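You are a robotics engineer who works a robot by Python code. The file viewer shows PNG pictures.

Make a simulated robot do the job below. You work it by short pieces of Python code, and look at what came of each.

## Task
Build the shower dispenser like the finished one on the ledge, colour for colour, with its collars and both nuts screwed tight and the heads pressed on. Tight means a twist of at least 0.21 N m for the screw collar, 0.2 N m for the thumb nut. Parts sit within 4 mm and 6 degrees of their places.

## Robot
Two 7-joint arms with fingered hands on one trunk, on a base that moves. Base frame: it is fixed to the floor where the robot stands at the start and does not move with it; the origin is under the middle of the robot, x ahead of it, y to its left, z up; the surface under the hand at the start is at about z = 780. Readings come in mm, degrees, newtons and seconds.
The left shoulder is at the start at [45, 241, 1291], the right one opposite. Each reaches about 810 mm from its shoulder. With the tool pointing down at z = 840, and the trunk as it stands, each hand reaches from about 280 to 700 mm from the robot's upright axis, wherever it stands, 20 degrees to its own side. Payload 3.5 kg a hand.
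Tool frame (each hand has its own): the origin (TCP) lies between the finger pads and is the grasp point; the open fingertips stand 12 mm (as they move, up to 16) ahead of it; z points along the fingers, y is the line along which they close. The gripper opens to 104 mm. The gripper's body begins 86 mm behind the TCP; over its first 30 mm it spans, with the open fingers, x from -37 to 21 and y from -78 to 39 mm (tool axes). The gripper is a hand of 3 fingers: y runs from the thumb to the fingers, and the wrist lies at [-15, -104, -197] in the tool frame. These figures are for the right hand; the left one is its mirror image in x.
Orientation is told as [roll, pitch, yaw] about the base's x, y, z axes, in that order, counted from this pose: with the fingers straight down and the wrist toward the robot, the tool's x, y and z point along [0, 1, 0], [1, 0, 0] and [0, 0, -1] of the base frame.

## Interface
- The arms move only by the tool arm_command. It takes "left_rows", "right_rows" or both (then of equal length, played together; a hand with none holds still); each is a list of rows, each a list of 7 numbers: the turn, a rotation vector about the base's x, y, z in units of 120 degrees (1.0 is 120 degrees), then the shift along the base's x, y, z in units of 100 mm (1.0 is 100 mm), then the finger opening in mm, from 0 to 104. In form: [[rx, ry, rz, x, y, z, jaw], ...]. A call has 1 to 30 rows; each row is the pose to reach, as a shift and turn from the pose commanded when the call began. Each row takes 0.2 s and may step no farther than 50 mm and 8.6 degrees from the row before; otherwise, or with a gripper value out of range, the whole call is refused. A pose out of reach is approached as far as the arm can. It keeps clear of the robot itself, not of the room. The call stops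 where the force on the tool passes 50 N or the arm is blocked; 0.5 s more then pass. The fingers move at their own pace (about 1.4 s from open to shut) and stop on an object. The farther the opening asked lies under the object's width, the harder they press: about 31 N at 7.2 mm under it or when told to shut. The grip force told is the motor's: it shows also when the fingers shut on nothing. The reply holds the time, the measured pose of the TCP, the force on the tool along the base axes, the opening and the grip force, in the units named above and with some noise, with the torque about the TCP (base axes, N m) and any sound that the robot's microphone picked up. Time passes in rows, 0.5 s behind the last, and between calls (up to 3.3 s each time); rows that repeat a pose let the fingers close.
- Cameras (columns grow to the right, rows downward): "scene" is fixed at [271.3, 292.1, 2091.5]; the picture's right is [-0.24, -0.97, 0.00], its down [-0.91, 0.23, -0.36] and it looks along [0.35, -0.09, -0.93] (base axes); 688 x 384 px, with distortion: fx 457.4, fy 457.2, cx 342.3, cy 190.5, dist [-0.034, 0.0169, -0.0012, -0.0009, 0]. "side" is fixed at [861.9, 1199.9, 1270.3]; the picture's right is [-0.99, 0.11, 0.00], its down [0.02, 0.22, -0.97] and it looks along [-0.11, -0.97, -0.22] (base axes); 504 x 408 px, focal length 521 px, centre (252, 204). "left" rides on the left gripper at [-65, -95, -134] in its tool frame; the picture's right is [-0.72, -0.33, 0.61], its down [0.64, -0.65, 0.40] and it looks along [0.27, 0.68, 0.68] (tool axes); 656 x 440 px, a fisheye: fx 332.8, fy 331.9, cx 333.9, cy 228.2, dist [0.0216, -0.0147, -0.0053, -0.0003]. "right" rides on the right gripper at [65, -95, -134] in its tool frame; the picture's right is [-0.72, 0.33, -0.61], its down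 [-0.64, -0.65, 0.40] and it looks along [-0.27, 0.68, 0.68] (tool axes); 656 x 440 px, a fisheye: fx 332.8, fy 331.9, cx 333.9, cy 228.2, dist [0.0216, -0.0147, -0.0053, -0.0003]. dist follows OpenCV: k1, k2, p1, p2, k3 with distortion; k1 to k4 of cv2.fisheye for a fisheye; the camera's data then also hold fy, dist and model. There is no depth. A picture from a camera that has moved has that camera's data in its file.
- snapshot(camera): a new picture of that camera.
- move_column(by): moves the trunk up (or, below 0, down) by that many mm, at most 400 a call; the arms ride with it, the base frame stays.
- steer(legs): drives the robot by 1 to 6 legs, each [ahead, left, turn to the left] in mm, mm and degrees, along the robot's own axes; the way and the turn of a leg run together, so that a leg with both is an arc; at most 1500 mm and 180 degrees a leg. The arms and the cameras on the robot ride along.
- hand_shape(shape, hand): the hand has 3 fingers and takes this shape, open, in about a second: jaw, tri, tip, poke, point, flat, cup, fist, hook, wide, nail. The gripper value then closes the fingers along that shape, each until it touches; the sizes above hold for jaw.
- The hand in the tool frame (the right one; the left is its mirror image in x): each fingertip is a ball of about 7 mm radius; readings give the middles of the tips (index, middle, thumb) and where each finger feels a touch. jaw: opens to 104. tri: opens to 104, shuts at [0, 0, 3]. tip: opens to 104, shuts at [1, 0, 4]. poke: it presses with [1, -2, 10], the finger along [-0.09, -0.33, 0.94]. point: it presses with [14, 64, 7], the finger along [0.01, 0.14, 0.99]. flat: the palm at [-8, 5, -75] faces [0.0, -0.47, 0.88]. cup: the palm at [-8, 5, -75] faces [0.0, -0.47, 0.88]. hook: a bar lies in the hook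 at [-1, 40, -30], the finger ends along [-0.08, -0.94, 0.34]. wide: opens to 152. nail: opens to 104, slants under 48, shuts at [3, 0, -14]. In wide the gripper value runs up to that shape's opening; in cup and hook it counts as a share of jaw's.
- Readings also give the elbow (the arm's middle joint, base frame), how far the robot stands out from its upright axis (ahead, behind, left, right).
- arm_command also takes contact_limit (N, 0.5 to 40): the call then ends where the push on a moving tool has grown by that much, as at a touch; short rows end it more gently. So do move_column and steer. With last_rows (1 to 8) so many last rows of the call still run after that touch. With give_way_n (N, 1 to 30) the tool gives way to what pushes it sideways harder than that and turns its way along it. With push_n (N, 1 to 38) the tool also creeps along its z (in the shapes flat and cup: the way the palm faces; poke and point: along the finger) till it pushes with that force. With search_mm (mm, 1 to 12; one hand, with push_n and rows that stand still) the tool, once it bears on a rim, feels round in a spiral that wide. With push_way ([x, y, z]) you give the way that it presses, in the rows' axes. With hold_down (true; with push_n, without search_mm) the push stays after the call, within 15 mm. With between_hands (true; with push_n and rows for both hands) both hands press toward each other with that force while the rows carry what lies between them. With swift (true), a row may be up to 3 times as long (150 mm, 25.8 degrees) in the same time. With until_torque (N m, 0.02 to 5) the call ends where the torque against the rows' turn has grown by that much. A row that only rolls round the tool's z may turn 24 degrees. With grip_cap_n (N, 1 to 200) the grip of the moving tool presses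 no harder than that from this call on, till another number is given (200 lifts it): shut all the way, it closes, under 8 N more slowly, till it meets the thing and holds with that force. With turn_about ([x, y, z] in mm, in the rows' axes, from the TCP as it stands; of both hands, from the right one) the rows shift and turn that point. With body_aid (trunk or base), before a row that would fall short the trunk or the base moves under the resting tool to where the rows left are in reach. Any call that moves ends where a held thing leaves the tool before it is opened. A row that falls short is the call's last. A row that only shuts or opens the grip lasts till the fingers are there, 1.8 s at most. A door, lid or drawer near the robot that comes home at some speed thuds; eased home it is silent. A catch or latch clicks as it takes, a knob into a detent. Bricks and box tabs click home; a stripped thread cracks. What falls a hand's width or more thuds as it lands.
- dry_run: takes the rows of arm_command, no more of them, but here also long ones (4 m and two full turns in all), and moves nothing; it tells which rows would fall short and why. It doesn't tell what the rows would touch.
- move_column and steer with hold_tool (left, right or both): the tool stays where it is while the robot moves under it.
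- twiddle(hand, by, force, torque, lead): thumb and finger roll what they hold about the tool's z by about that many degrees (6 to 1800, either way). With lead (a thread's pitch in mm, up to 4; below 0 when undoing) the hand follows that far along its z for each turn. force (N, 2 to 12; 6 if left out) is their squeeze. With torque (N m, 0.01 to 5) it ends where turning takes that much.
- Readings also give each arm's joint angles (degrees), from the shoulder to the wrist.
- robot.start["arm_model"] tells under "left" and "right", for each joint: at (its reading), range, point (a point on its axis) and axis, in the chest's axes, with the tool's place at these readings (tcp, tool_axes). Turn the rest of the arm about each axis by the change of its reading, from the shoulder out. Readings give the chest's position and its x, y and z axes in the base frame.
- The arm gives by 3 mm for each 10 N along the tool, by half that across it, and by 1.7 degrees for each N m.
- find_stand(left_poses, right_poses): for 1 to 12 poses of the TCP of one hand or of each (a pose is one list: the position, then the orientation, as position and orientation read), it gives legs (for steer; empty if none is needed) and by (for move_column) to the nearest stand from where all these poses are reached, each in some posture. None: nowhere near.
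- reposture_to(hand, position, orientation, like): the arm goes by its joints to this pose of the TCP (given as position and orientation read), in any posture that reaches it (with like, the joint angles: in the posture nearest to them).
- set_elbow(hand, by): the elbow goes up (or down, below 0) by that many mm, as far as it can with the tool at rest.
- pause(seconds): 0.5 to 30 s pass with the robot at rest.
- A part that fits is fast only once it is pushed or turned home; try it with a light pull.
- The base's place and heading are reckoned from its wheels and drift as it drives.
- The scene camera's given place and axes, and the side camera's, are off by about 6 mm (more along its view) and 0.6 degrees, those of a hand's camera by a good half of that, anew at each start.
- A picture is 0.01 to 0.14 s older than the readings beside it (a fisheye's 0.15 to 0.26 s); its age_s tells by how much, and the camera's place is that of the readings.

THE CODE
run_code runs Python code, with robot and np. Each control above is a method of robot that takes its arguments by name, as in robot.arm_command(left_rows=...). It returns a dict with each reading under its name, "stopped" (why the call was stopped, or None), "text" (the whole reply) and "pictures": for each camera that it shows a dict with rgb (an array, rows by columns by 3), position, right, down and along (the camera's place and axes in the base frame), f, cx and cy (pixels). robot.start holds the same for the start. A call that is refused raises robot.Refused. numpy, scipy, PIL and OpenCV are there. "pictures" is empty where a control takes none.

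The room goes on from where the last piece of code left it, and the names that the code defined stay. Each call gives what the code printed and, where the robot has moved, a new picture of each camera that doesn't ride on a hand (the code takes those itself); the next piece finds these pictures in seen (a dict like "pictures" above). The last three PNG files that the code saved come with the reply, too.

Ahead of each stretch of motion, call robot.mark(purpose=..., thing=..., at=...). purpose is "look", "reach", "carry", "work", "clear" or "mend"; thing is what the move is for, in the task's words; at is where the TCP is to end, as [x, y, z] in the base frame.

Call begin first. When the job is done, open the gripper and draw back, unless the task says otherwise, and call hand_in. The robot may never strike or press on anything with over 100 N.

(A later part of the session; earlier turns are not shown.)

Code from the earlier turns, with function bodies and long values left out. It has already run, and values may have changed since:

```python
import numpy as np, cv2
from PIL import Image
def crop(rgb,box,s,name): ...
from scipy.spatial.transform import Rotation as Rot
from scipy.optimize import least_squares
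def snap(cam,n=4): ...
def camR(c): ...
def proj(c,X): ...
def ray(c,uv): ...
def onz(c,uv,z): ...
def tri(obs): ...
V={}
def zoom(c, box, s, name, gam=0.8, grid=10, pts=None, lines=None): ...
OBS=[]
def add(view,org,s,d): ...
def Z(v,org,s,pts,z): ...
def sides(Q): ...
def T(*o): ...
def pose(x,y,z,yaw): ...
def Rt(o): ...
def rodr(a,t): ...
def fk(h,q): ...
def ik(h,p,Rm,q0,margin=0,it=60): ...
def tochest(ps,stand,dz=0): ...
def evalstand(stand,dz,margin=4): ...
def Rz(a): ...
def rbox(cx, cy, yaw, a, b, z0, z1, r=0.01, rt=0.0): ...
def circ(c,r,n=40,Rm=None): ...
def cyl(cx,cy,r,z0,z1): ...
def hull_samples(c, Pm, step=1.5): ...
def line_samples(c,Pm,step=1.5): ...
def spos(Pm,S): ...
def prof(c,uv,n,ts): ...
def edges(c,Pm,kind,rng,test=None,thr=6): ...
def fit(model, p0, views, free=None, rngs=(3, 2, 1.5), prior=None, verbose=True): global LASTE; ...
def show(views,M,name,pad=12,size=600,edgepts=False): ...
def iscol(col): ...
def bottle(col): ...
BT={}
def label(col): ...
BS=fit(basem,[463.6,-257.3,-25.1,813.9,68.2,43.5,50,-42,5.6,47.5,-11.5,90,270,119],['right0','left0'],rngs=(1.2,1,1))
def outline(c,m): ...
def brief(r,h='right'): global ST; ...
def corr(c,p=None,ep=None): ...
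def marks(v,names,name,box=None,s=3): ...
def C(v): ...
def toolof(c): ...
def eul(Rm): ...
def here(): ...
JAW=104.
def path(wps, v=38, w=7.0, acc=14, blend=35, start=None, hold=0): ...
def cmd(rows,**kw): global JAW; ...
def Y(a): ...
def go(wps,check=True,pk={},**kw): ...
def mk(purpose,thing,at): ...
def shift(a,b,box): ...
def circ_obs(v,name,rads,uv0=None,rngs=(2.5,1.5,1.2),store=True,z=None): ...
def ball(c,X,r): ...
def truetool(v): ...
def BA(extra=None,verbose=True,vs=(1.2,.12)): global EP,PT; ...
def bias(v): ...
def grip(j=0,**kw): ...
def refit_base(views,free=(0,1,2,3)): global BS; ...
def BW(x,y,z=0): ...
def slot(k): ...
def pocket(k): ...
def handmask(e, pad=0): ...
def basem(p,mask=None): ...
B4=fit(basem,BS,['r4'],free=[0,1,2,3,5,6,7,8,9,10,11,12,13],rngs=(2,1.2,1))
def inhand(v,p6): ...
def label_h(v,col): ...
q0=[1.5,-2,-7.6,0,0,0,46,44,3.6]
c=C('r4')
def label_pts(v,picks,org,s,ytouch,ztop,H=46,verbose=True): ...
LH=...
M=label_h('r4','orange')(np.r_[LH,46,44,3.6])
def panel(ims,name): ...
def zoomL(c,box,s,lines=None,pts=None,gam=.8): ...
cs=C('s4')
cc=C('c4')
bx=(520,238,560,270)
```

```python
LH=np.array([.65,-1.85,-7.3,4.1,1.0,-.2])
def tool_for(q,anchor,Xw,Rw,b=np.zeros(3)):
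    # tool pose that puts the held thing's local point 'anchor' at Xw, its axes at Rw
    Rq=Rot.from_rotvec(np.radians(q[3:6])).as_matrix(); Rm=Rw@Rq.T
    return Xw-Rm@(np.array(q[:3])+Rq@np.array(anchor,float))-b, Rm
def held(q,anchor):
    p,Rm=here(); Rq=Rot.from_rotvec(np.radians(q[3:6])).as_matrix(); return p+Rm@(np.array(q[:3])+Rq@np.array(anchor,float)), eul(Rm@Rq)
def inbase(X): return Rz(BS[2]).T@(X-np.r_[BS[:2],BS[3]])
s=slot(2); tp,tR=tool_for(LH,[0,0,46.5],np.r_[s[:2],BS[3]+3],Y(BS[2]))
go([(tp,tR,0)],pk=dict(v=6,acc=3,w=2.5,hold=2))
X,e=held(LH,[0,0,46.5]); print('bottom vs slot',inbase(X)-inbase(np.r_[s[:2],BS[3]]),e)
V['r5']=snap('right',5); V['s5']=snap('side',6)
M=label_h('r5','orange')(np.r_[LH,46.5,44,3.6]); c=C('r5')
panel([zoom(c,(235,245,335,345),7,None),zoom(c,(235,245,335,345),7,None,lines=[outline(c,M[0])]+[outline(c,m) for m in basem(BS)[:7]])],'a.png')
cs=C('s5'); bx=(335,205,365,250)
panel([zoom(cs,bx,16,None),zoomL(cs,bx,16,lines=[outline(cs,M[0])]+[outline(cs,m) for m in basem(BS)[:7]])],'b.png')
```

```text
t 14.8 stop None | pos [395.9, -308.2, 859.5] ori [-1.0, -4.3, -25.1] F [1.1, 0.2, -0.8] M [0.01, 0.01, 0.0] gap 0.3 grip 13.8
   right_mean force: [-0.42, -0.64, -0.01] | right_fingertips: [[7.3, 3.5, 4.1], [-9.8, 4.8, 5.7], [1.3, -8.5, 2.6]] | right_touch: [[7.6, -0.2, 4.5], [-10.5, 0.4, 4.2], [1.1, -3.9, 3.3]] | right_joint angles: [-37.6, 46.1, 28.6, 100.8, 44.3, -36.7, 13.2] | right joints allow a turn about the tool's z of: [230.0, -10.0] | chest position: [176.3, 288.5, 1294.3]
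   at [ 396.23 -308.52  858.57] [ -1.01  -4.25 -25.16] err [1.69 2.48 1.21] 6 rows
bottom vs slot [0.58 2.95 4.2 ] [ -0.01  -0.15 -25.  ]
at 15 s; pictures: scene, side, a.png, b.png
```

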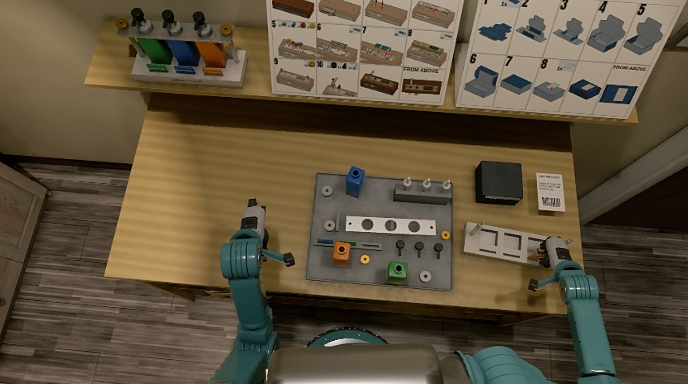

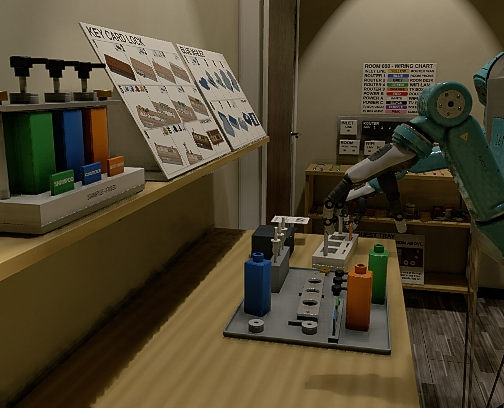

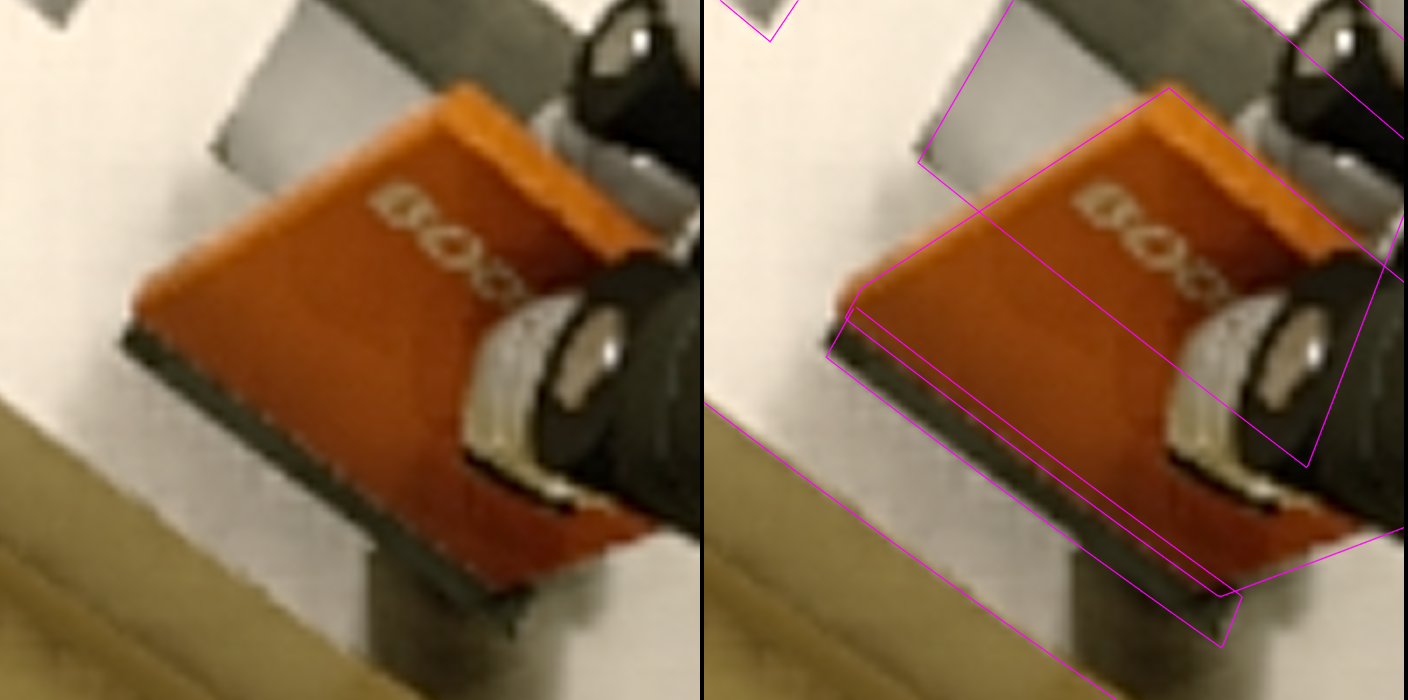

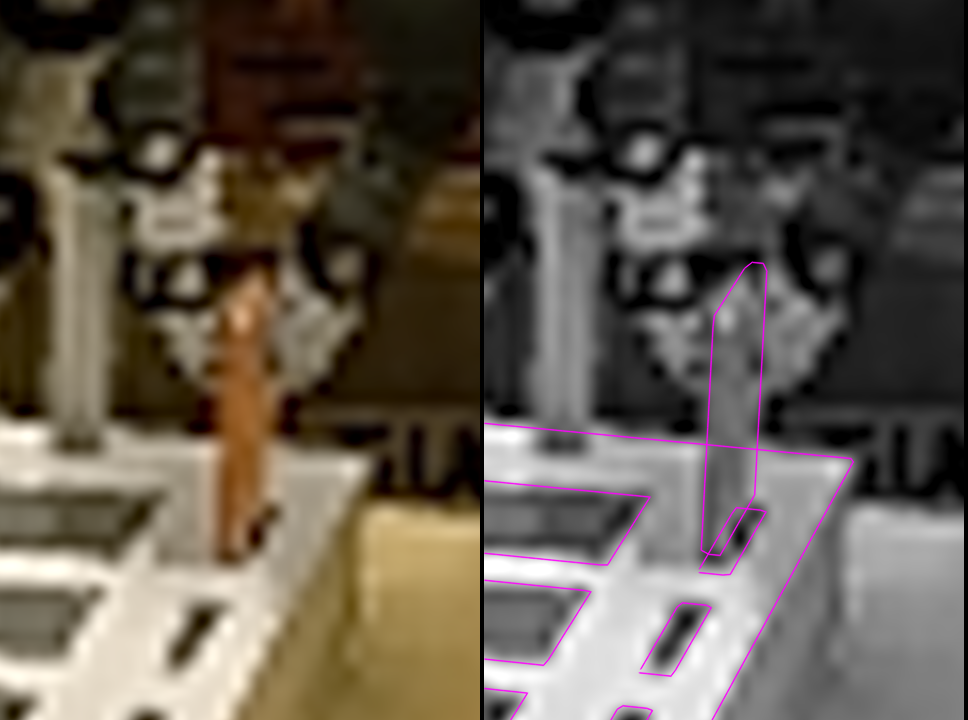

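```python
B5=fit(basem,BS,['r5'],free=[0,1,2,3],rngs=(3,2,1.2,1))
LH5=label_pts('r5',dict(BL=(133,308),BR=(503,592),TL=(440,112),TLb=(465,82)),(235,245),7,-1.9,-7.6,46.5)
X,e=held(LH5,[0,0,46.5]); BS[:4]=B5[:4]; print(inbase(X)-[BS[7],-BS[4],0],e)
```

```text
fit [ 460.5  -264.58  -25.1   815.12   68.16   44.19   50.19  -42.04    6.07   47.09  -10.92   90.34  270.59  119.12] n 1286 med 0.08 sd [0.03 0.02 0.01 0.04]
label in hand [ 1.12 -1.55 -6.91  4.18  1.56  0.32] res [ 0.04 -0.05  0.24 -0.04  1.37  0.54 -1.33 -0.83 -0.9   0.99  0.22  0.78] bottom [ 395.15 -306.13  818.83] eul [  0.57  -0.08 -25.5 ]
[0.49 2.82 3.71] [  0.57  -0.08 -25.5 ]
at 15 s; pictures: none, as the robot has not moved
```

```python
def rel(steps,jaw=None,**kw):
    # steps: list of (shift xyz[, rotvec deg]) from the commanded pose
    j=JAW if jaw is None else jaw
    rows=[[*(np.array(s[3:6] if len(s)>3 else [0,0,0],float)/120),*(np.array(s[:3],float)/100),j] for s in steps]
    r=cmd([[float(a) for a in x] for x in rows],**kw); p,Rm=here(); print('   at',p,eul(Rm)); return r
d=Rz(BS[2])@[-.5,-2.8,0]
r=rel([d*.7+[0,0,-.5],d+[0,0,-1.5]]+[d+[0,0,-z] for z in (3,5,8,12,16,20,23,26)],contact_limit=3)
X,e=held(LH5,[0,0,46.5]); print(inbase(X)-[BS[7],-BS[4],0],e)
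V['r6']=snap('right',3); zoom(C('r6'),(200,200,400,380),5,'a.png')
```

```text
t 17.3 stop None | pos [395.4, -310.1, 834.2] ori [-1.0, -4.2, -25.1] F [-0.1, -0.2, 0.7] M [0.01, 0.0, -0.01] gap 0.3 grip 13.6
   right_fingertips: [[7.3, 3.5, 4.1], [-9.8, 4.8, 5.7], [1.3, -8.5, 2.6]] | right_touch: [[7.1, -0.2, 3.9], [-9.6, -0.2, 4.1], [1.0, -4.8, 4.8]] | right_joint angles: [-34.8, 45.5, 24.5, 96.0, 44.1, -33.1, 11.4] | right joints allow a turn about the tool's z of: [220.0, -10.0] | chest position: [176.1, 288.6, 1294.3]
   at [ 394.28 -311.27  833.26] [ -0.98  -4.26 -25.15]
[ -0.11  -0.48 -21.61] [  0.59  -0.08 -25.49]
at 17 s; pictures: scene, side, a.png
```

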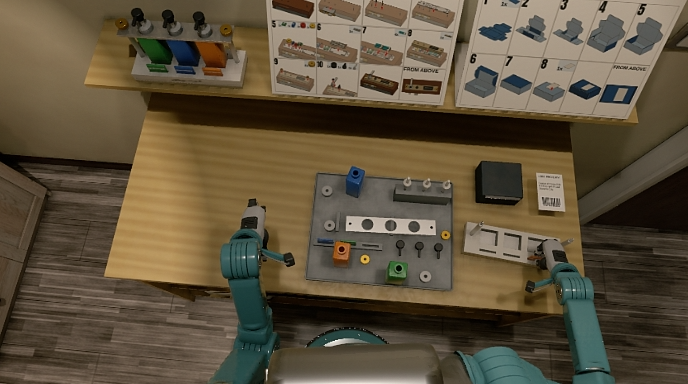

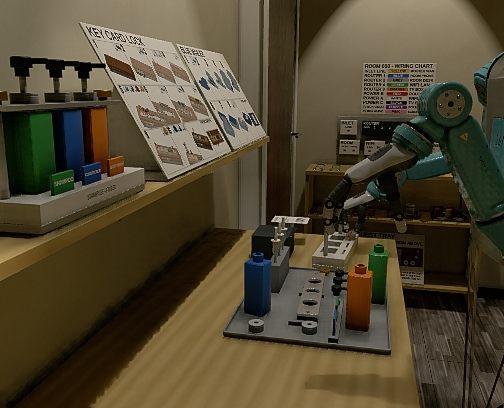

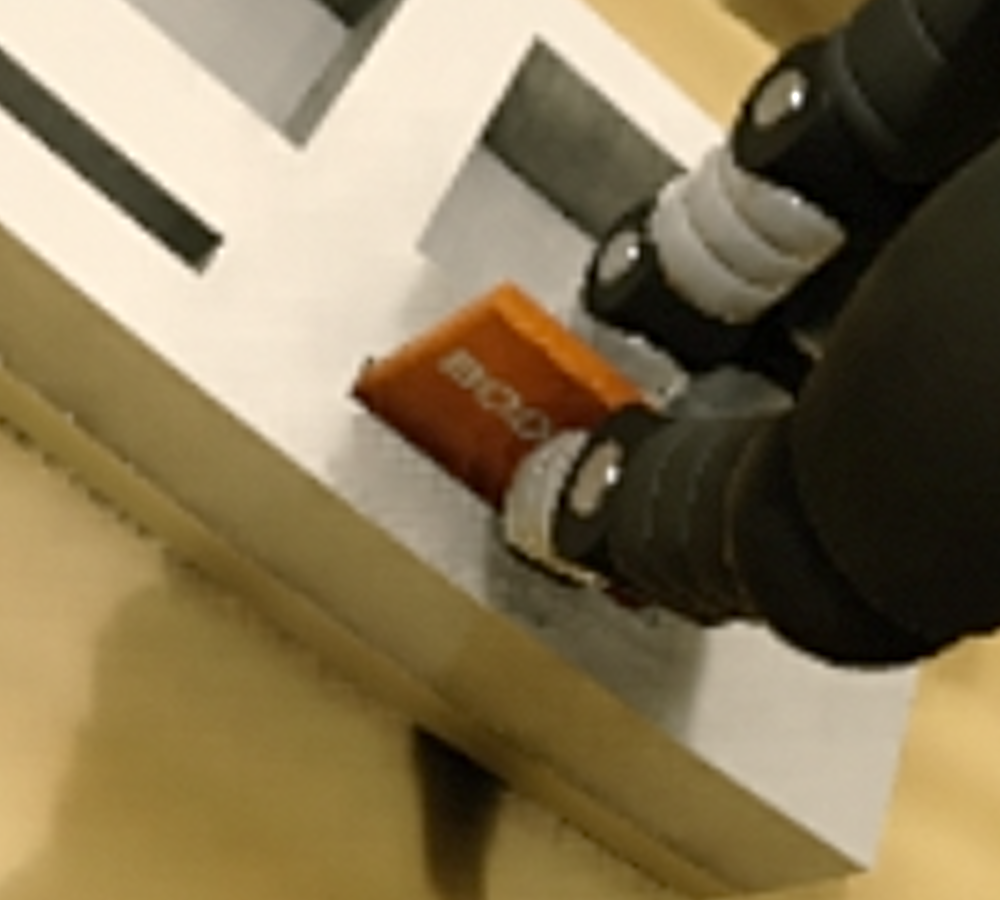

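```python
Xt=Z('r6',(200,200),5,[(537,36)],BS[3])[0]; c=C('r6'); dd=ray(c,np.array([200,200])+np.array([484,143])/5)[0]
t=((Xt-c['position'])[:2]@dd[:2])/(dd[:2]@dd[:2]); print('pocket floor',c['position']+t*dd,Xt)
r=rel([[0,0,-1],[0,0,-2],[0,0,-3]],contact_limit=1.5)
X,e=held(LH5,[0,0,46.5]); print(inbase(X)-[BS[7],-BS[4],0],e)
```

```text
pocket floor [ 455.77 -319.06  794.69] [ 460.6  -313.58  815.12]
t 18.5 stop stopped in row 3 (right hand): the force on the tool changed by as much as was asked; the commanded pose now lies on the row's line, as far along as the tool got | pos [395.1, -310.4, 833.9] ori [-1.0, -4.2, -25.1] F [0.4, 1.6, 1.4] M [0.01, -0.01, 0.02] gap 0.3 grip 14.0
   right_fingertips: [[7.3, 3.5, 4.1], [-9.8, 4.8, 5.7], [1.3, -8.5, 2.6]] | right_touch: [[6.8, -0.5, 3.9], [-10.6, 0.7, 3.6], [1.0, -4.2, 4.3]] | right_joint angles: [-34.8, 45.5, 24.5, 95.9, 44.1, -33.0, 11.3] | right joints allow a turn about the tool's z of: [220.0, -10.0] | chest position: [176.2, 288.7, 1294.3] | stopped in row 3 (right hand): the force on the tool changed by as much as was asked; the commanded pose now lies on the row's line, as far along as the tool got
   at [ 394.06 -311.5   833.07] [ -1.    -4.26 -25.16]
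[ -0.21  -0.8  -21.8 ] [  0.58  -0.08 -25.5 ]
at 18 s; pictures: scene, side
```

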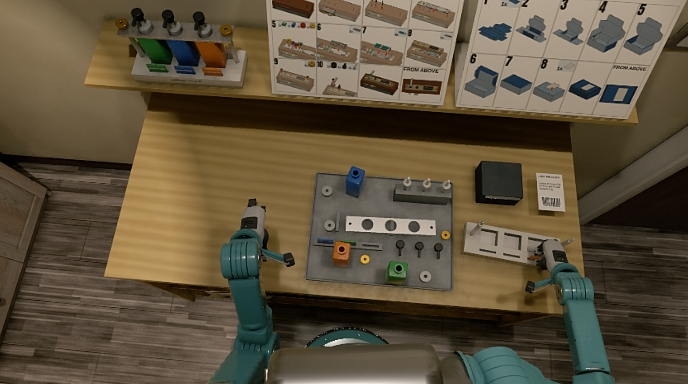

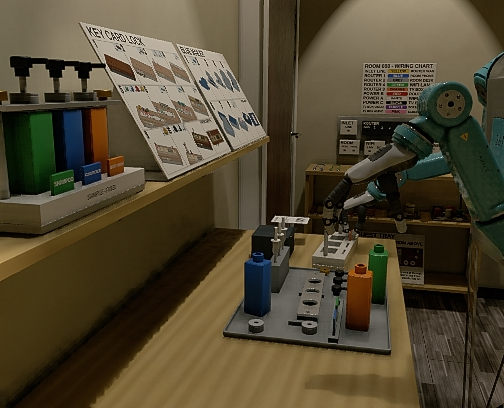

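```python
CMD=None
def go(wps,check=True,pk={},pre=None,**kw):
    global CMD
    st=CMD if CMD is not None else here()
    global JAW
    rows=[]
    if pre is not None: rows=[[0.,0,0,0,0,0,float(pre)]]; j0=JAW; JAW=pre
    rows+=path(wps,start=st,**pk)
    if pre is not None: JAW=j0
    if check:
        t=robot.dry_run(right_rows=rows)['text']
        if 'every row is in reach' not in t:
            print('DRY:',t)
            if check!='warn': return None
    r=cmd(rows,**kw); p,Rm=here(); CMD=(np.array(wps[-1][0],float),wps[-1][1]) if r['stopped'] is None else None
    print('   at',p,eul(Rm),'err',p-wps[-1][0],len(rows),'rows'); return r
def rel(steps,jaw=None,**kw):
    global CMD
    j=JAW if jaw is None else jaw
    rows=[[*(np.array(s[3:6] if len(s)>3 else [0,0,0],float)/120),*(np.array(s[:3],float)/100),j] for s in steps]
    r=cmd([[float(a) for a in x] for x in rows],**kw); p,Rm=here(); print('   at',p,eul(Rm))
    if r['stopped'] is None and CMD is not None and not any(k in kw for k in('push_n','give_way_n','turn_about')):
        CMD=(CMD[0]+np.array(rows[-1][3:6])*100,Rot.from_rotvec(np.radians(np.array(rows[-1][:3])*120)).as_matrix()@CMD[1])
    else: CMD=None
    return r
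def cmd(rows,**kw):
    global JAW
    r=robot.arm_command(right_rows=rows,**kw); JAW=rows[-1][6]; brief(r)
    extra=[l for l in r['text'].split('\n') if not any(l.startswith(k) for k in ['time','left_','right_position','right_orientation','right_force:','right_moment:','right_finger_gap','right_gripper_force','right_shape','trunk travel','robot x','stands out','chest axes','right_elbow','stopped in'])]
    print('   '+' | '.join(extra)); return r
ZT=PT['orange'][2]-134
def bottle(col):
    def m(p):
        cx,cy,yaw,a,b,zs,r=p[:7]
        return [(rbox(cx,cy,yaw,a,b,ZT,zs,r,min(r,2.5)),'hull',lambda i,o,X,e:iscol(col)(i,o,X,e))]
    return m
for col,vs in [('blue',['scene0','side0','left0','right0','r2b','r3','right1']),('orange',['scene0','side0','left0','r2b','r3','l2b']),('green',['scene1','side0','left0','right1'])]:
    BT[col]=fit(bottle(col),[*PT[col][:2],BT[col][2],40.5,47,ZT+118,3],vs,prior=lambda q:(q[6]-3)*.5)
print(ZT,PT['orange'],PT['blue'],PT['green'])
p,Rm=here(); o=BT['orange']
mk('clear','orange label',p+[0,0,60])
wps=[(p+[0,0,45],Rm,24),(p+[12,45,135],Y(-15),30),(np.r_[o[:2]+[-5,-15],975],Y(o[2]-3),66),(np.r_[o[:2],893],Y(o[2]),66)]
rows=path(wps,v=45,w=8,acc=14,blend=[15,70,55]); print(len(rows),robot.dry_run(right_rows=rows)['text'])
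```

```text
fit [732.75 131.98  52.54  40.74  46.75 904.07   3.53] n 725 med 0.15 sd [0.06 0.04 0.21 0.15 0.15 0.09 0.28]
fit [533.31 220.91  67.58  41.98  48.51 903.29   5.54] n 813 med 0.27 sd [0.05 0.02 0.05 0.05 0.11 0.07 0.13]
fit [449.42  90.   -21.2   41.75  47.58 903.02   6.26] n 192 med 0.15 sd [0.12 0.09 0.38 0.31 0.27 0.37 0.47]
785.6041456042992 [533.82 220.81 919.6 ] [732.75 132.01 919.62] [449.16  90.21 919.56]
19 every row is in reach
right fingertips at the last pose, as now bent (base frame): [[529.0, 228.0, 889.0], [546.0, 223.0, 888.0], [530.0, 214.0, 890.0]]
at 18 s; pictures: scene, side
```

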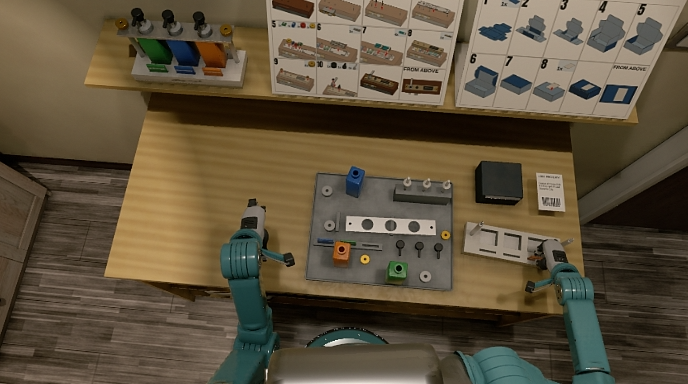

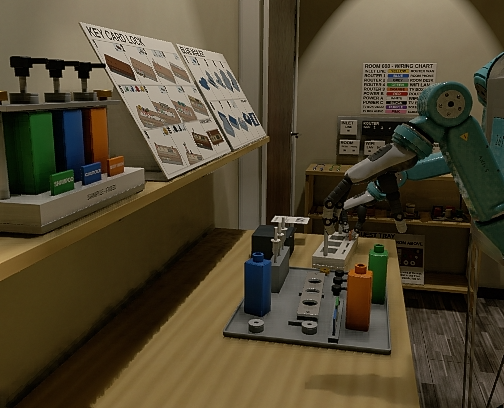

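```python
def release(j,thing):
    p,Rm=here(); mk('clear',thing,p); return cmd([[0.,0,0,0,0,0,float(j)]])
release(22,'orange label')
mk('reach','orange bottle',np.r_[o[:2],893])
go(wps,pk=dict(v=45,w=8,acc=14,blend=[15,70,55],hold=1))
V['r7']=snap('right',4); c=C('r7')
zoom(c,(0,0,656,440),2,'a.png',lines=[outline(c,m) for m in bottle('orange')(BT['orange'])],pts=np.array(list(PT.values())))
```

```text
t 20.0 stop None | pos [395.2, -311.3, 832.9] ori [-1.0, -4.3, -25.1] F [0.4, 0.3, -0.1] M [0.01, -0.02, 0.02] gap 22.7 grip 0.0
   right_mean force: [-0.03, 0.1, 0.47] | right_fingertips: [[5.9, 17.6, 3.9], [-11.3, 18.2, 4.0], [-0.5, -18.7, 2.6]] | right_joint angles: [-34.7, 45.5, 24.5, 95.8, 44.1, -32.9, 11.3] | right joints allow a turn about the tool's z of: [220.0, -10.0] | chest position: [176.2, 288.5, 1294.3]
t 24.5 stop None | pos [534.3, 222.8, 893.1] ori [0.3, 0.1, 67.6] F [0.0, -0.8, 0.1] M [0.01, -0.02, 0.03] gap 65.2 grip 0.1
   right_fingertips: [[6.8, 38.7, 3.8], [-10.5, 39.8, 4.3], [0.5, -41.2, 3.6]] | right_joint angles: [33.8, 25.8, -53.0, 104.6, 51.8, -66.4, -19.7] | right joints allow a turn about the tool's z of: [100.0, -170.0] | chest position: [176.2, 288.5, 1294.3]
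   at [535.41 221.37 892.13] [ 0.26  0.04 67.58] err [ 2.1   0.45 -0.87] 20 rows
at 25 s; pictures: scene, side, a.png
```

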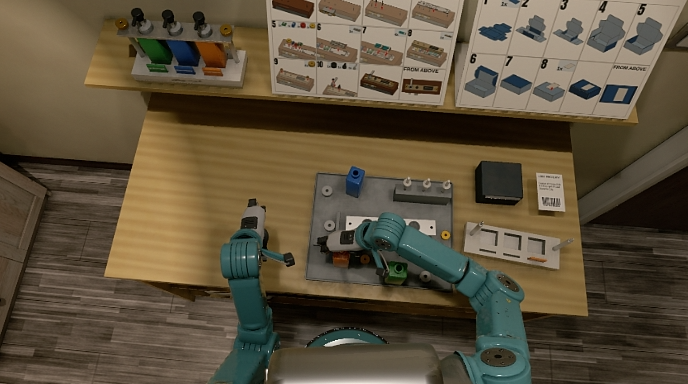

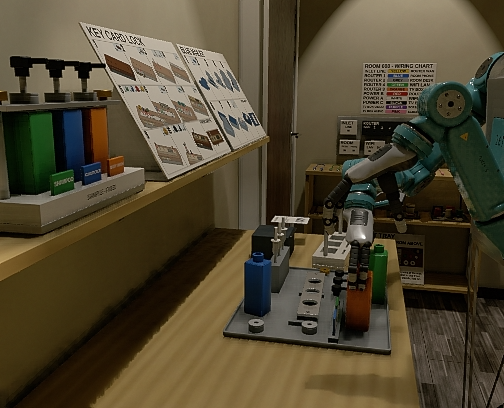

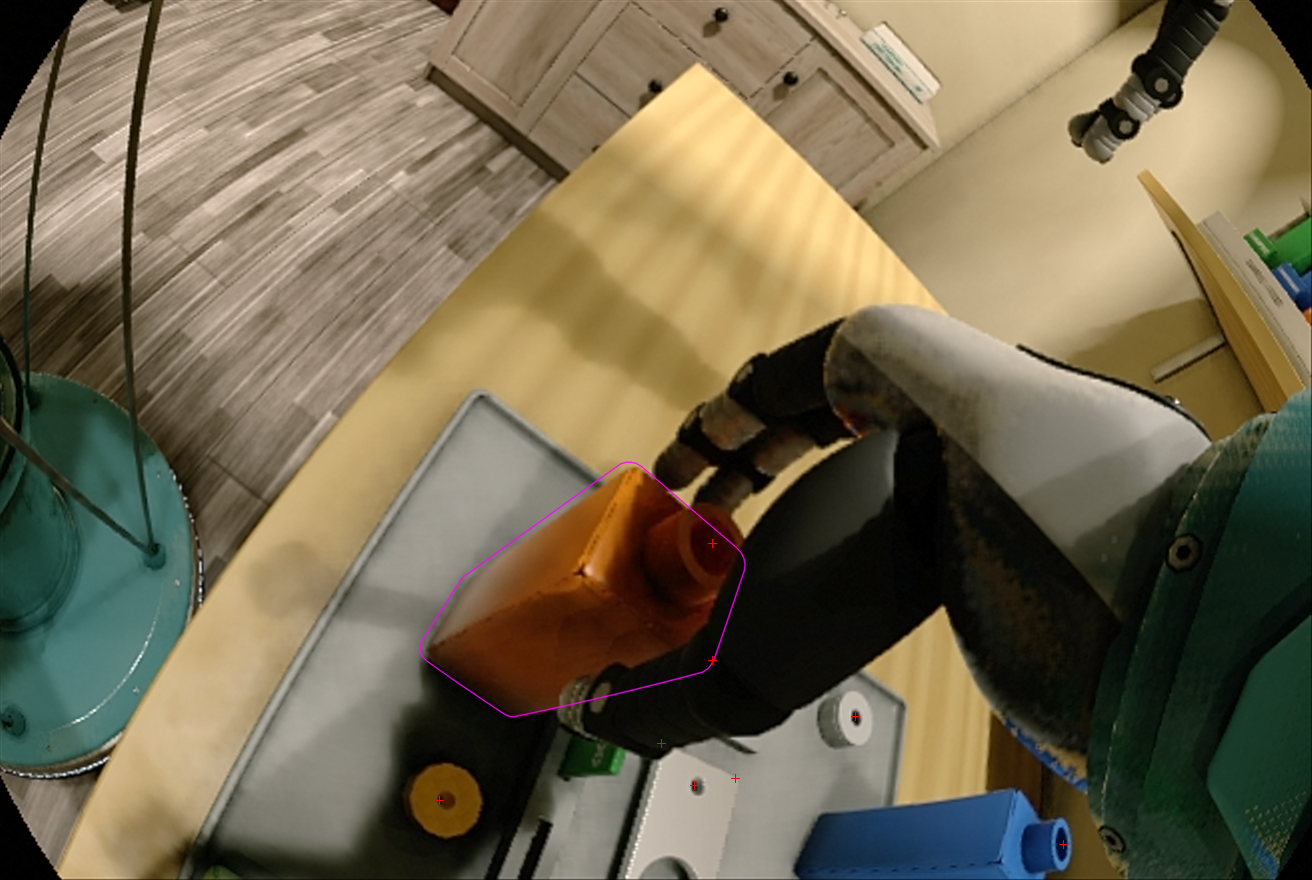

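```python
circ_obs('r7','n1',[3.5],uv0=(447/2,801/2)); circ_obs('r7','c1',[4.3],uv0=(857/2,717/2)); circ_obs('r7','plL',[4],uv0=(698/2,786/2)); circ_obs('r7','blue',[7.7],uv0=(1063/2,847/2))
zoom(C('r7'),(190,215,390,415),6,'a.png')
zoom(C('r7'),(300,330,560,440),5,'b.png')
```

```text
r7 n1 uv [223.04 400.  ] d [-0.46 -0.5 ] r [3.26] n 19 off [2.43 0.26]
r7 c1 uv [427.83 358.83] d [-0.67  0.33] r [4.31] n 13 off [ 0.09 -0.68]
r7 plL uv [348.61 393.23] d [-0.39  0.23] r [3.68] n 15 off [ 1.6  -0.39]
r7 blue uv [530.59 421.99] d [-0.91 -1.51] r [7.51] n 25 off [-2.08  0.33]
at 25 s; pictures: a.png, b.png
```

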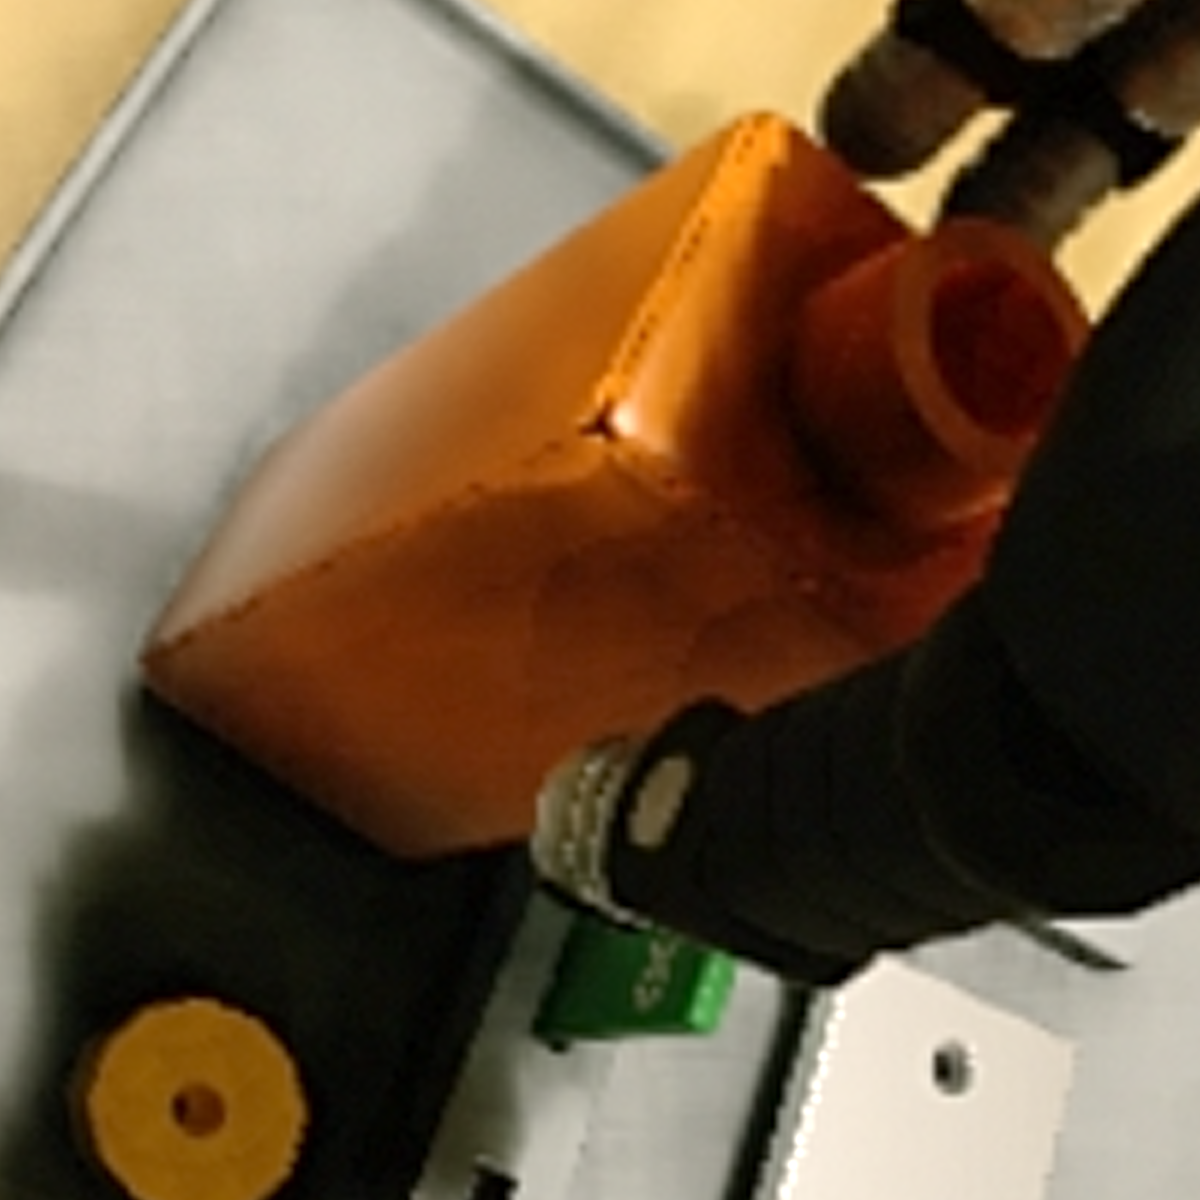

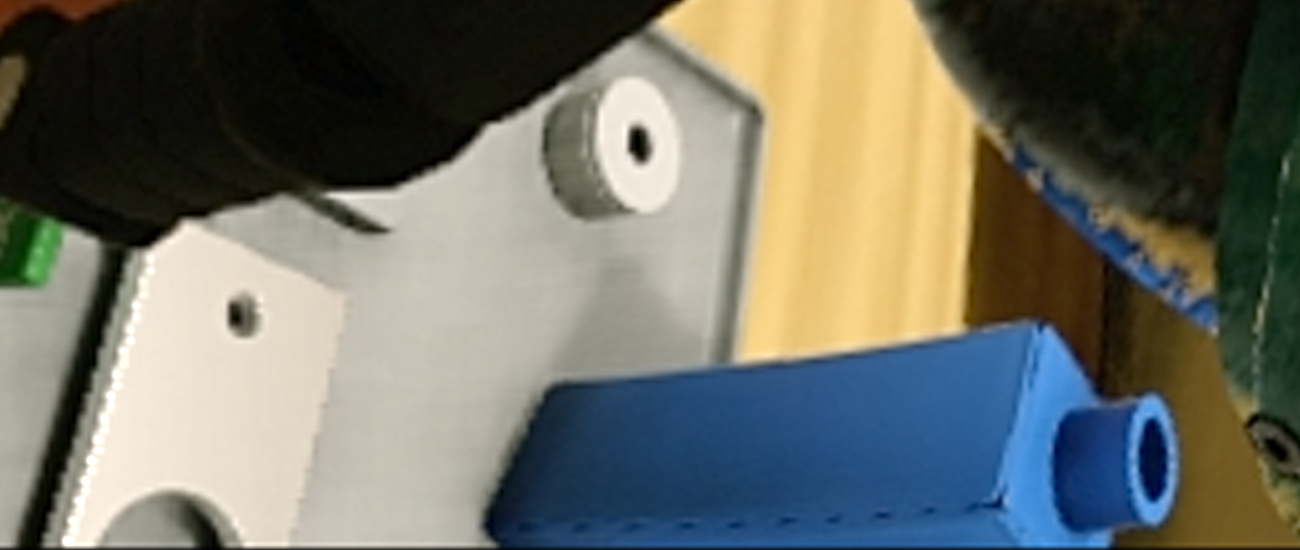

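```python
circ_obs('r7','orange',[7.9,12],uv0=(190+1010/6,215+347/6))
add('r7',(300,330),5,dict(pFL=(348,292),blue=(1154,459),plL=(245,315)))
OBS[:]=[o for i,o in enumerate(OBS) if not any(o[0]==q[0] and o[1]==q[1] for q in OBS[i+1:])]
def base_obs(v,B,names=None):
    c=C(v); W=lambda x,y:Rz(B[2])@np.array([x,y,0.])+[B[0],B[1],B[3]]; D={}
    for k in range(3):
        for nm,sx,sy in [('FL',1,1),('FR',1,-1),('NL',-1,1),('NR',-1,-1)]: D['p%d%s'%(k+1,nm)]=W(sx*21.95,(1-k)*B[4]+sy*25.0)
    for nm,sx,sy in [('FL',1,1),('FR',1,-1),('NL',-1,1),('NR',-1,-1)]: D['b'+nm]=W(B[10]+sx*45,sy*135)
    for n,X in D.items():
        uv=proj(c,X)[0]
        if n in PT and 5<uv[0]<650 and 5<uv[1]<435 and not handmask(uv[None],3)[0] and (names is None or n in names):
            OBS[:]=[o for o in OBS if not(o[0]==v and o[1]==n)]+[(v,n,uv)]
base_obs('r4',B4); base_obs('r5',B5)
circ_obs('r4','n2',[3.3]); circ_obs('r4','plR',[4])
d=BA()
for v in ['r2b','r3','r4','r5','r7']: print(v,bias(v), bias(v)@toolof(V[v])[1])
p,Rm=truetool('r7'); print('bottle in tool',(PT['orange']-p)@Rm, PT['orange'],d['orange'],d['bFL'])
```

```text
r7 orange uv [356.88 273.  ] d [-1.45  0.17] r [ 7.76 11.53] n 89 off [ 0.72 -0.49]
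r4 n2 uv [50.57 68.91] d [0.81 0.5 ] r [3.22] n 13 off [-0.22 -1.05]
r4 plR uv [41.36 38.09] d [-0.23  2.43] r [3.78] n 6 off [-3.09 -2.13]
l2b 13 rms [0.16 0.23] worst pNL 0.74 dworld [-0.32 -2.09  0.63] [ 0.12  0.01 -0.05]
left0 39 rms [0.28 0.26] worst pFL 0.76 dworld [-2.71  0.12 -1.16] [0.05 0.08 0.12]
r2b 13 rms [0.27 0.3 ] worst h1 0.81 dworld [ 0.44  0.71 -0.58] [ 0.02 -0.08  0.08]
r3 4 rms [0.06 0.1 ] worst n1 0.14 dworld [ 1.01  0.36 -0.28] [ 0.01 -0.06  0.  ]
r4 14 rms [0.15 0.44] worst plR 1.6 dworld [ 0.21  0.3  -0.08] [-0.03  0.07 -0.06]
r5 12 rms [0.07 0.05] worst p1NR 0.12 dworld [-0.33 -0.21 -0.14] [0.02 0.01 0.01]
r7 6 rms [0.36 0.23] worst pFL 0.65 dworld [-1.62 -0.7   1.8 ] [-0.06  0.05 -0.03]
right0 45 rms [0.18 0.21] worst h1 0.67 dworld [0.27 0.01 0.27] [ 0.05 -0.   -0.06]
right1 27 rms [0.17 0.18] worst blue 0.44 dworld [ 0.19 -2.27 -0.71] [0.   0.02 0.09]
scene0 50 rms [0.22 0.14] worst rNRb 0.64 dworld [0. 0. 0.] [0. 0. 0.]
side0 27 rms [0.24 0.25] worst pf3 0.79 dworld [0. 0. 0.] [0. 0. 0.]
[ 0.34  0.84 -6.79  0.07 -0.03 -0.26] EP [-0.41 -6.18  0.07]
r2b [ 0.39  0.45 -0.43] [0.55 0.23 0.43]
r3 [ 1.01  0.2  -0.17] [0.51 0.89 0.17]
r4 [ 0.29  0.53 -0.2 ] [0.6  0.04 0.2 ]
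r5 [-0.39 -0.21 -0.18] [-0.35 -0.28  0.17]
r7 [-1.81 -0.53  1.74] [ 1.48 -1.19 -1.74]
bottle in tool [ -0.41   0.45 -25.74] [534.3  221.04 919.62] [0.48 0.23 0.01] [0.8  0.34 0.76]
at 25 s; pictures: none, as the robot has not moved
```

```python
OBS[:]=[o for o in OBS if not(o[0]=='r4' and o[1]=='plR')]
r=grip(0,grip_cap_n=20)
V['r8']=snap('right',4)
BS=fit(basem,BS,['r4','r5'],free=[0,1,2,3],rngs=(2,1.2,1))
p,Rm=CMD; s=pocket(2)
mk('carry','orange bottle',np.r_[s[:2],901])
# bottle bottom lies 107 mm under the TCP; it clears the label and posts' line at the heights below
wps=[(p+[0,0,60],Rm,0),(p+[0,-25,165],Y(58),0),(np.r_[s[:2]+[12,30],1062],Y(BS[2]+3),0),(np.r_[s[:2],1000],Y(BS[2]),0),(np.r_[s[:2],934],Y(BS[2]),0)]
go(wps,pk=dict(v=42,w=7.5,acc=10,blend=[20,45,40,20],hold=2))
V['r9']=snap('right',5); V['s9']=snap('side',6); V['c9']=snap('scene',6); c=C('r9')
zoom(c,(0,0,656,440),2,'a.png',lines=[outline(c,m) for m in basem(BS)])
```

```text
t 26.4 stop None | pos [534.3, 222.5, 893.4] ori [0.3, 0.0, 67.6] F [0.5, -0.4, -0.1] M [0.01, 0.01, 0.02] gap 34.8 grip 20.0
   right_mean force: [0.25, 0.11, 0.11] | right_fingertips: [[7.0, 23.7, 4.1], [-10.6, 24.0, 4.3], [-0.3, -27.4, 3.4]] | right_touch: [[5.4, 19.2, 4.4], [-11.3, 20.5, 4.1], [-0.3, -22.1, 2.7]] | right_joint angles: [33.8, 25.8, -52.9, 104.8, 51.7, -66.4, -19.6] | right joints allow a turn about the tool's z of: [100.0, -170.0] | chest position: [176.2, 288.5, 1294.3]
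fit [ 460.31 -264.58  -25.13  815.15   68.16   44.19   50.19  -42.04    6.07   47.09  -10.92   90.34  270.59  119.12] n 2531 med 0.08 sd [0.02 0.01 0.01 0.03]
t 31.5 stop None | pos [431.9, -327.2, 934.4] ori [0.2, -0.1, -24.8] F [0.4, -1.0, -0.5] M [0.01, 0.01, -0.02] gap 33.0 grip 20.3
   right_mean force: [0.35, 0.12, -0.3] | right_fingertips: [[5.4, 23.2, 3.6], [-10.6, 24.0, 4.3], [-0.3, -27.4, 3.4]] | right_touch: [[5.3, 18.8, 3.7], [-10.7, 19.9, 3.9], [0.6, -22.7, 2.1]] | right_joint angles: [-21.7, 45.3, 37.1, 101.4, 49.9, -62.5, 2.9] | right joints allow a turn about the tool's z of: [210.0, -150.0] | chest position: [176.5, 289.8, 1295.1]
   at [ 431.62 -325.8   934.26] [  0.24  -0.2  -24.86] err [0.25 0.48 0.26] 25 rows
at 32 s; pictures: scene, side, a.png
```

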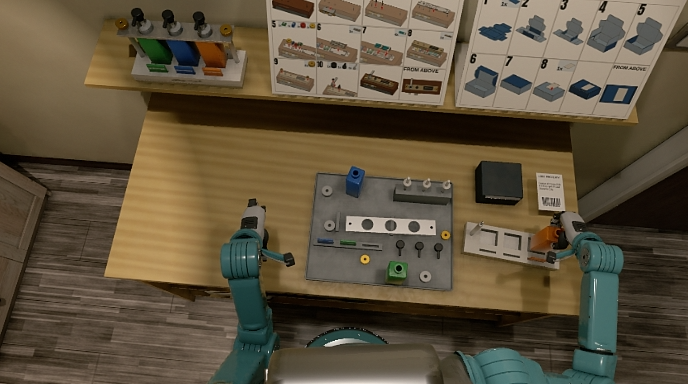

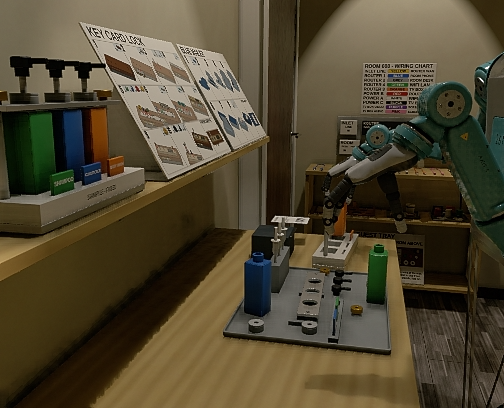

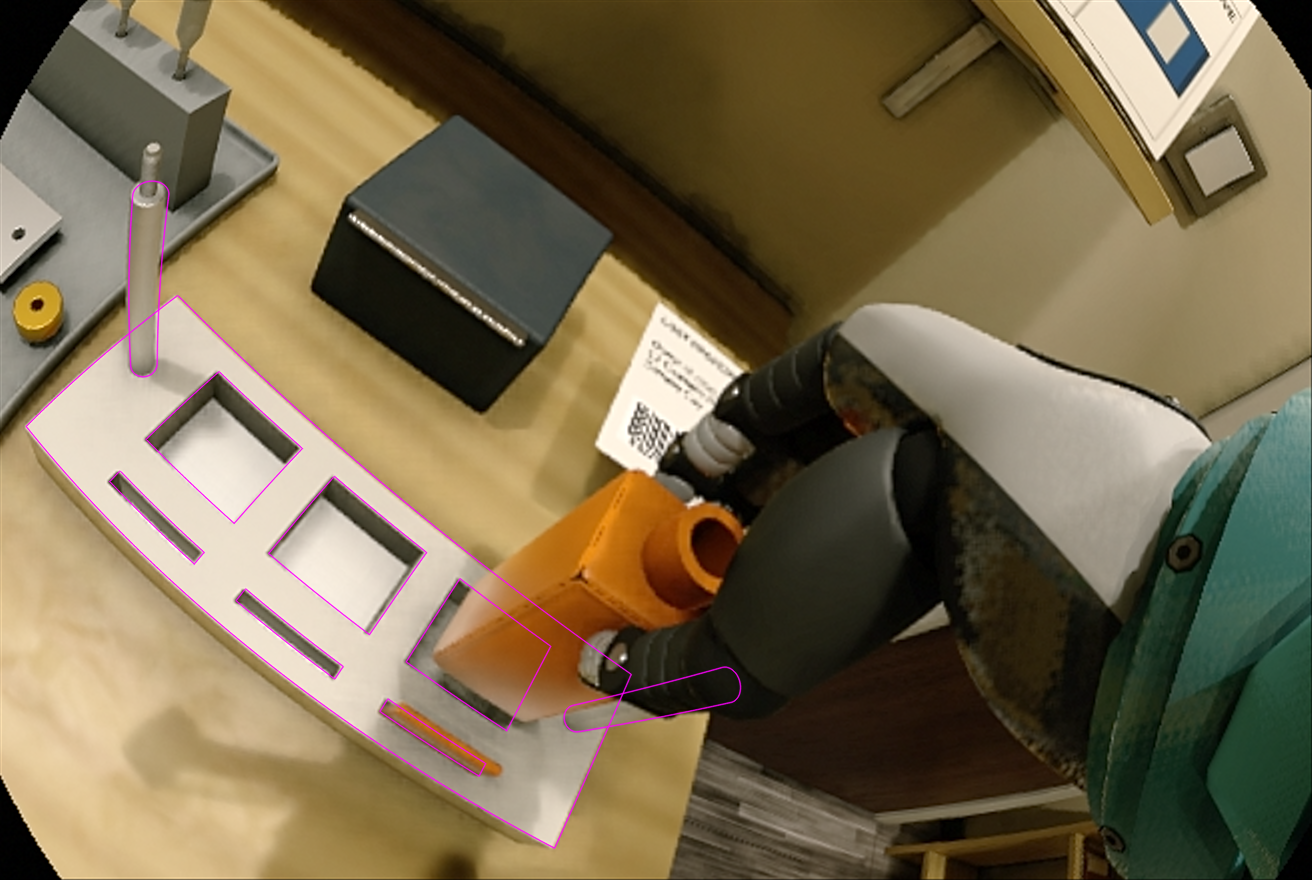

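```python
def handmask2(e,pad=0):
    poly=np.array([(288,335),(292,315),(335,308),(358,298),(372,266),(340,252),(326,232),(345,205),(412,162),(440,146),(600,195),(656,180),(656,440),(540,440),(535,395),(480,355),(465,310),(385,362),(330,360),(298,347)],np.float32)
    return np.array([cv2.pointPolygonTest(poly,(float(a),float(b)),True)>-pad for a,b in e])
def warm(col):
    def s(a):
        r,g,b=a.T; t=r+g+b+15
        return {'orange':(r-g)/t,'green':(g-r)/t,'blue':(b-r)/t}[col]
    return s
def bottle_h(v,col,shape=(41.2,47.4,3.5)):
    s=warm(col); t=lambda i,o,X,e:(s(i)>s(o)+.02)&~handmask2(e,2)
    tn=lambda i,o,X,e:~handmask2(e,2)
    def m(q):
        o,Rm=inhand(v,q); a,b,r=shape if len(q)<9 else q[6:9]   # origin: top of the neck, z down
        return [(rbox(0,0,0,b,a,16,134,r,min(r,2.5))@Rm.T+o,'hull',t),(circ(o,7.9,Rm=Rm),'line',tn),(circ(o,11.9,Rm=Rm),'line',tn)]
    return m
q7=fit(bottle_h('r7','orange'),[-.4,.45,-25.8,0,0,0,41,47.4,3.5],['r7'],prior=lambda q:[(q[2]+25.8)*3,q[3]*5,q[4]*5,(q[8]-3.5)])
q8=fit(bottle_h('r8','orange',q7[6:9]),q7[:6],['r8'],prior=lambda q:[(q[2]+25.8)*2])
q9=fit(bottle_h('r9','orange',q7[6:9]),q8[:6],['r9'],rngs=(4,3,2,1.5),prior=lambda q:[(q[2]-q8[2])*2])
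c=C('r9'); zoom(c,(190,220,390,400),6,'a.png',lines=[outline(c,m) for m in bottle_h('r9','orange',q7[6:9])(q9)])
show(['s9','c9'],bottle_h('r9','orange',q7[6:9])(q9),'b.png')
B9=fit(basem,BS,['r9'],free=[0,1,2,3],rngs=(2,1.2,1))
```

```text
fit [ -0.4    0.45 -25.78  -0.01  -0.09  -0.18  40.87  47.45   4.45] n 211 med 0.16 sd [0.1  0.12 0.13 0.06 0.07 0.23 0.24 0.37 0.49]
fit [  0.01  -1.21 -28.55  -0.11  -0.51   0.44] n 209 med 0.17 sd [0.12 0.25 0.27 0.09 0.05 0.22]
fit [  0.76  -2.23 -28.83  -0.54  -1.78  -0.57] n 231 med 0.14 sd [0.12 0.21 0.24 0.07 0.05 0.22]
fit [ 460.04 -263.68  -25.08  815.04   68.16   44.19   50.19  -42.04    6.07   47.09  -10.92   90.34  270.59  119.12] n 1115 med 0.08 sd [0.02 0.02 0.01 0.06]
at 32 s; pictures: a.png, b.png
```

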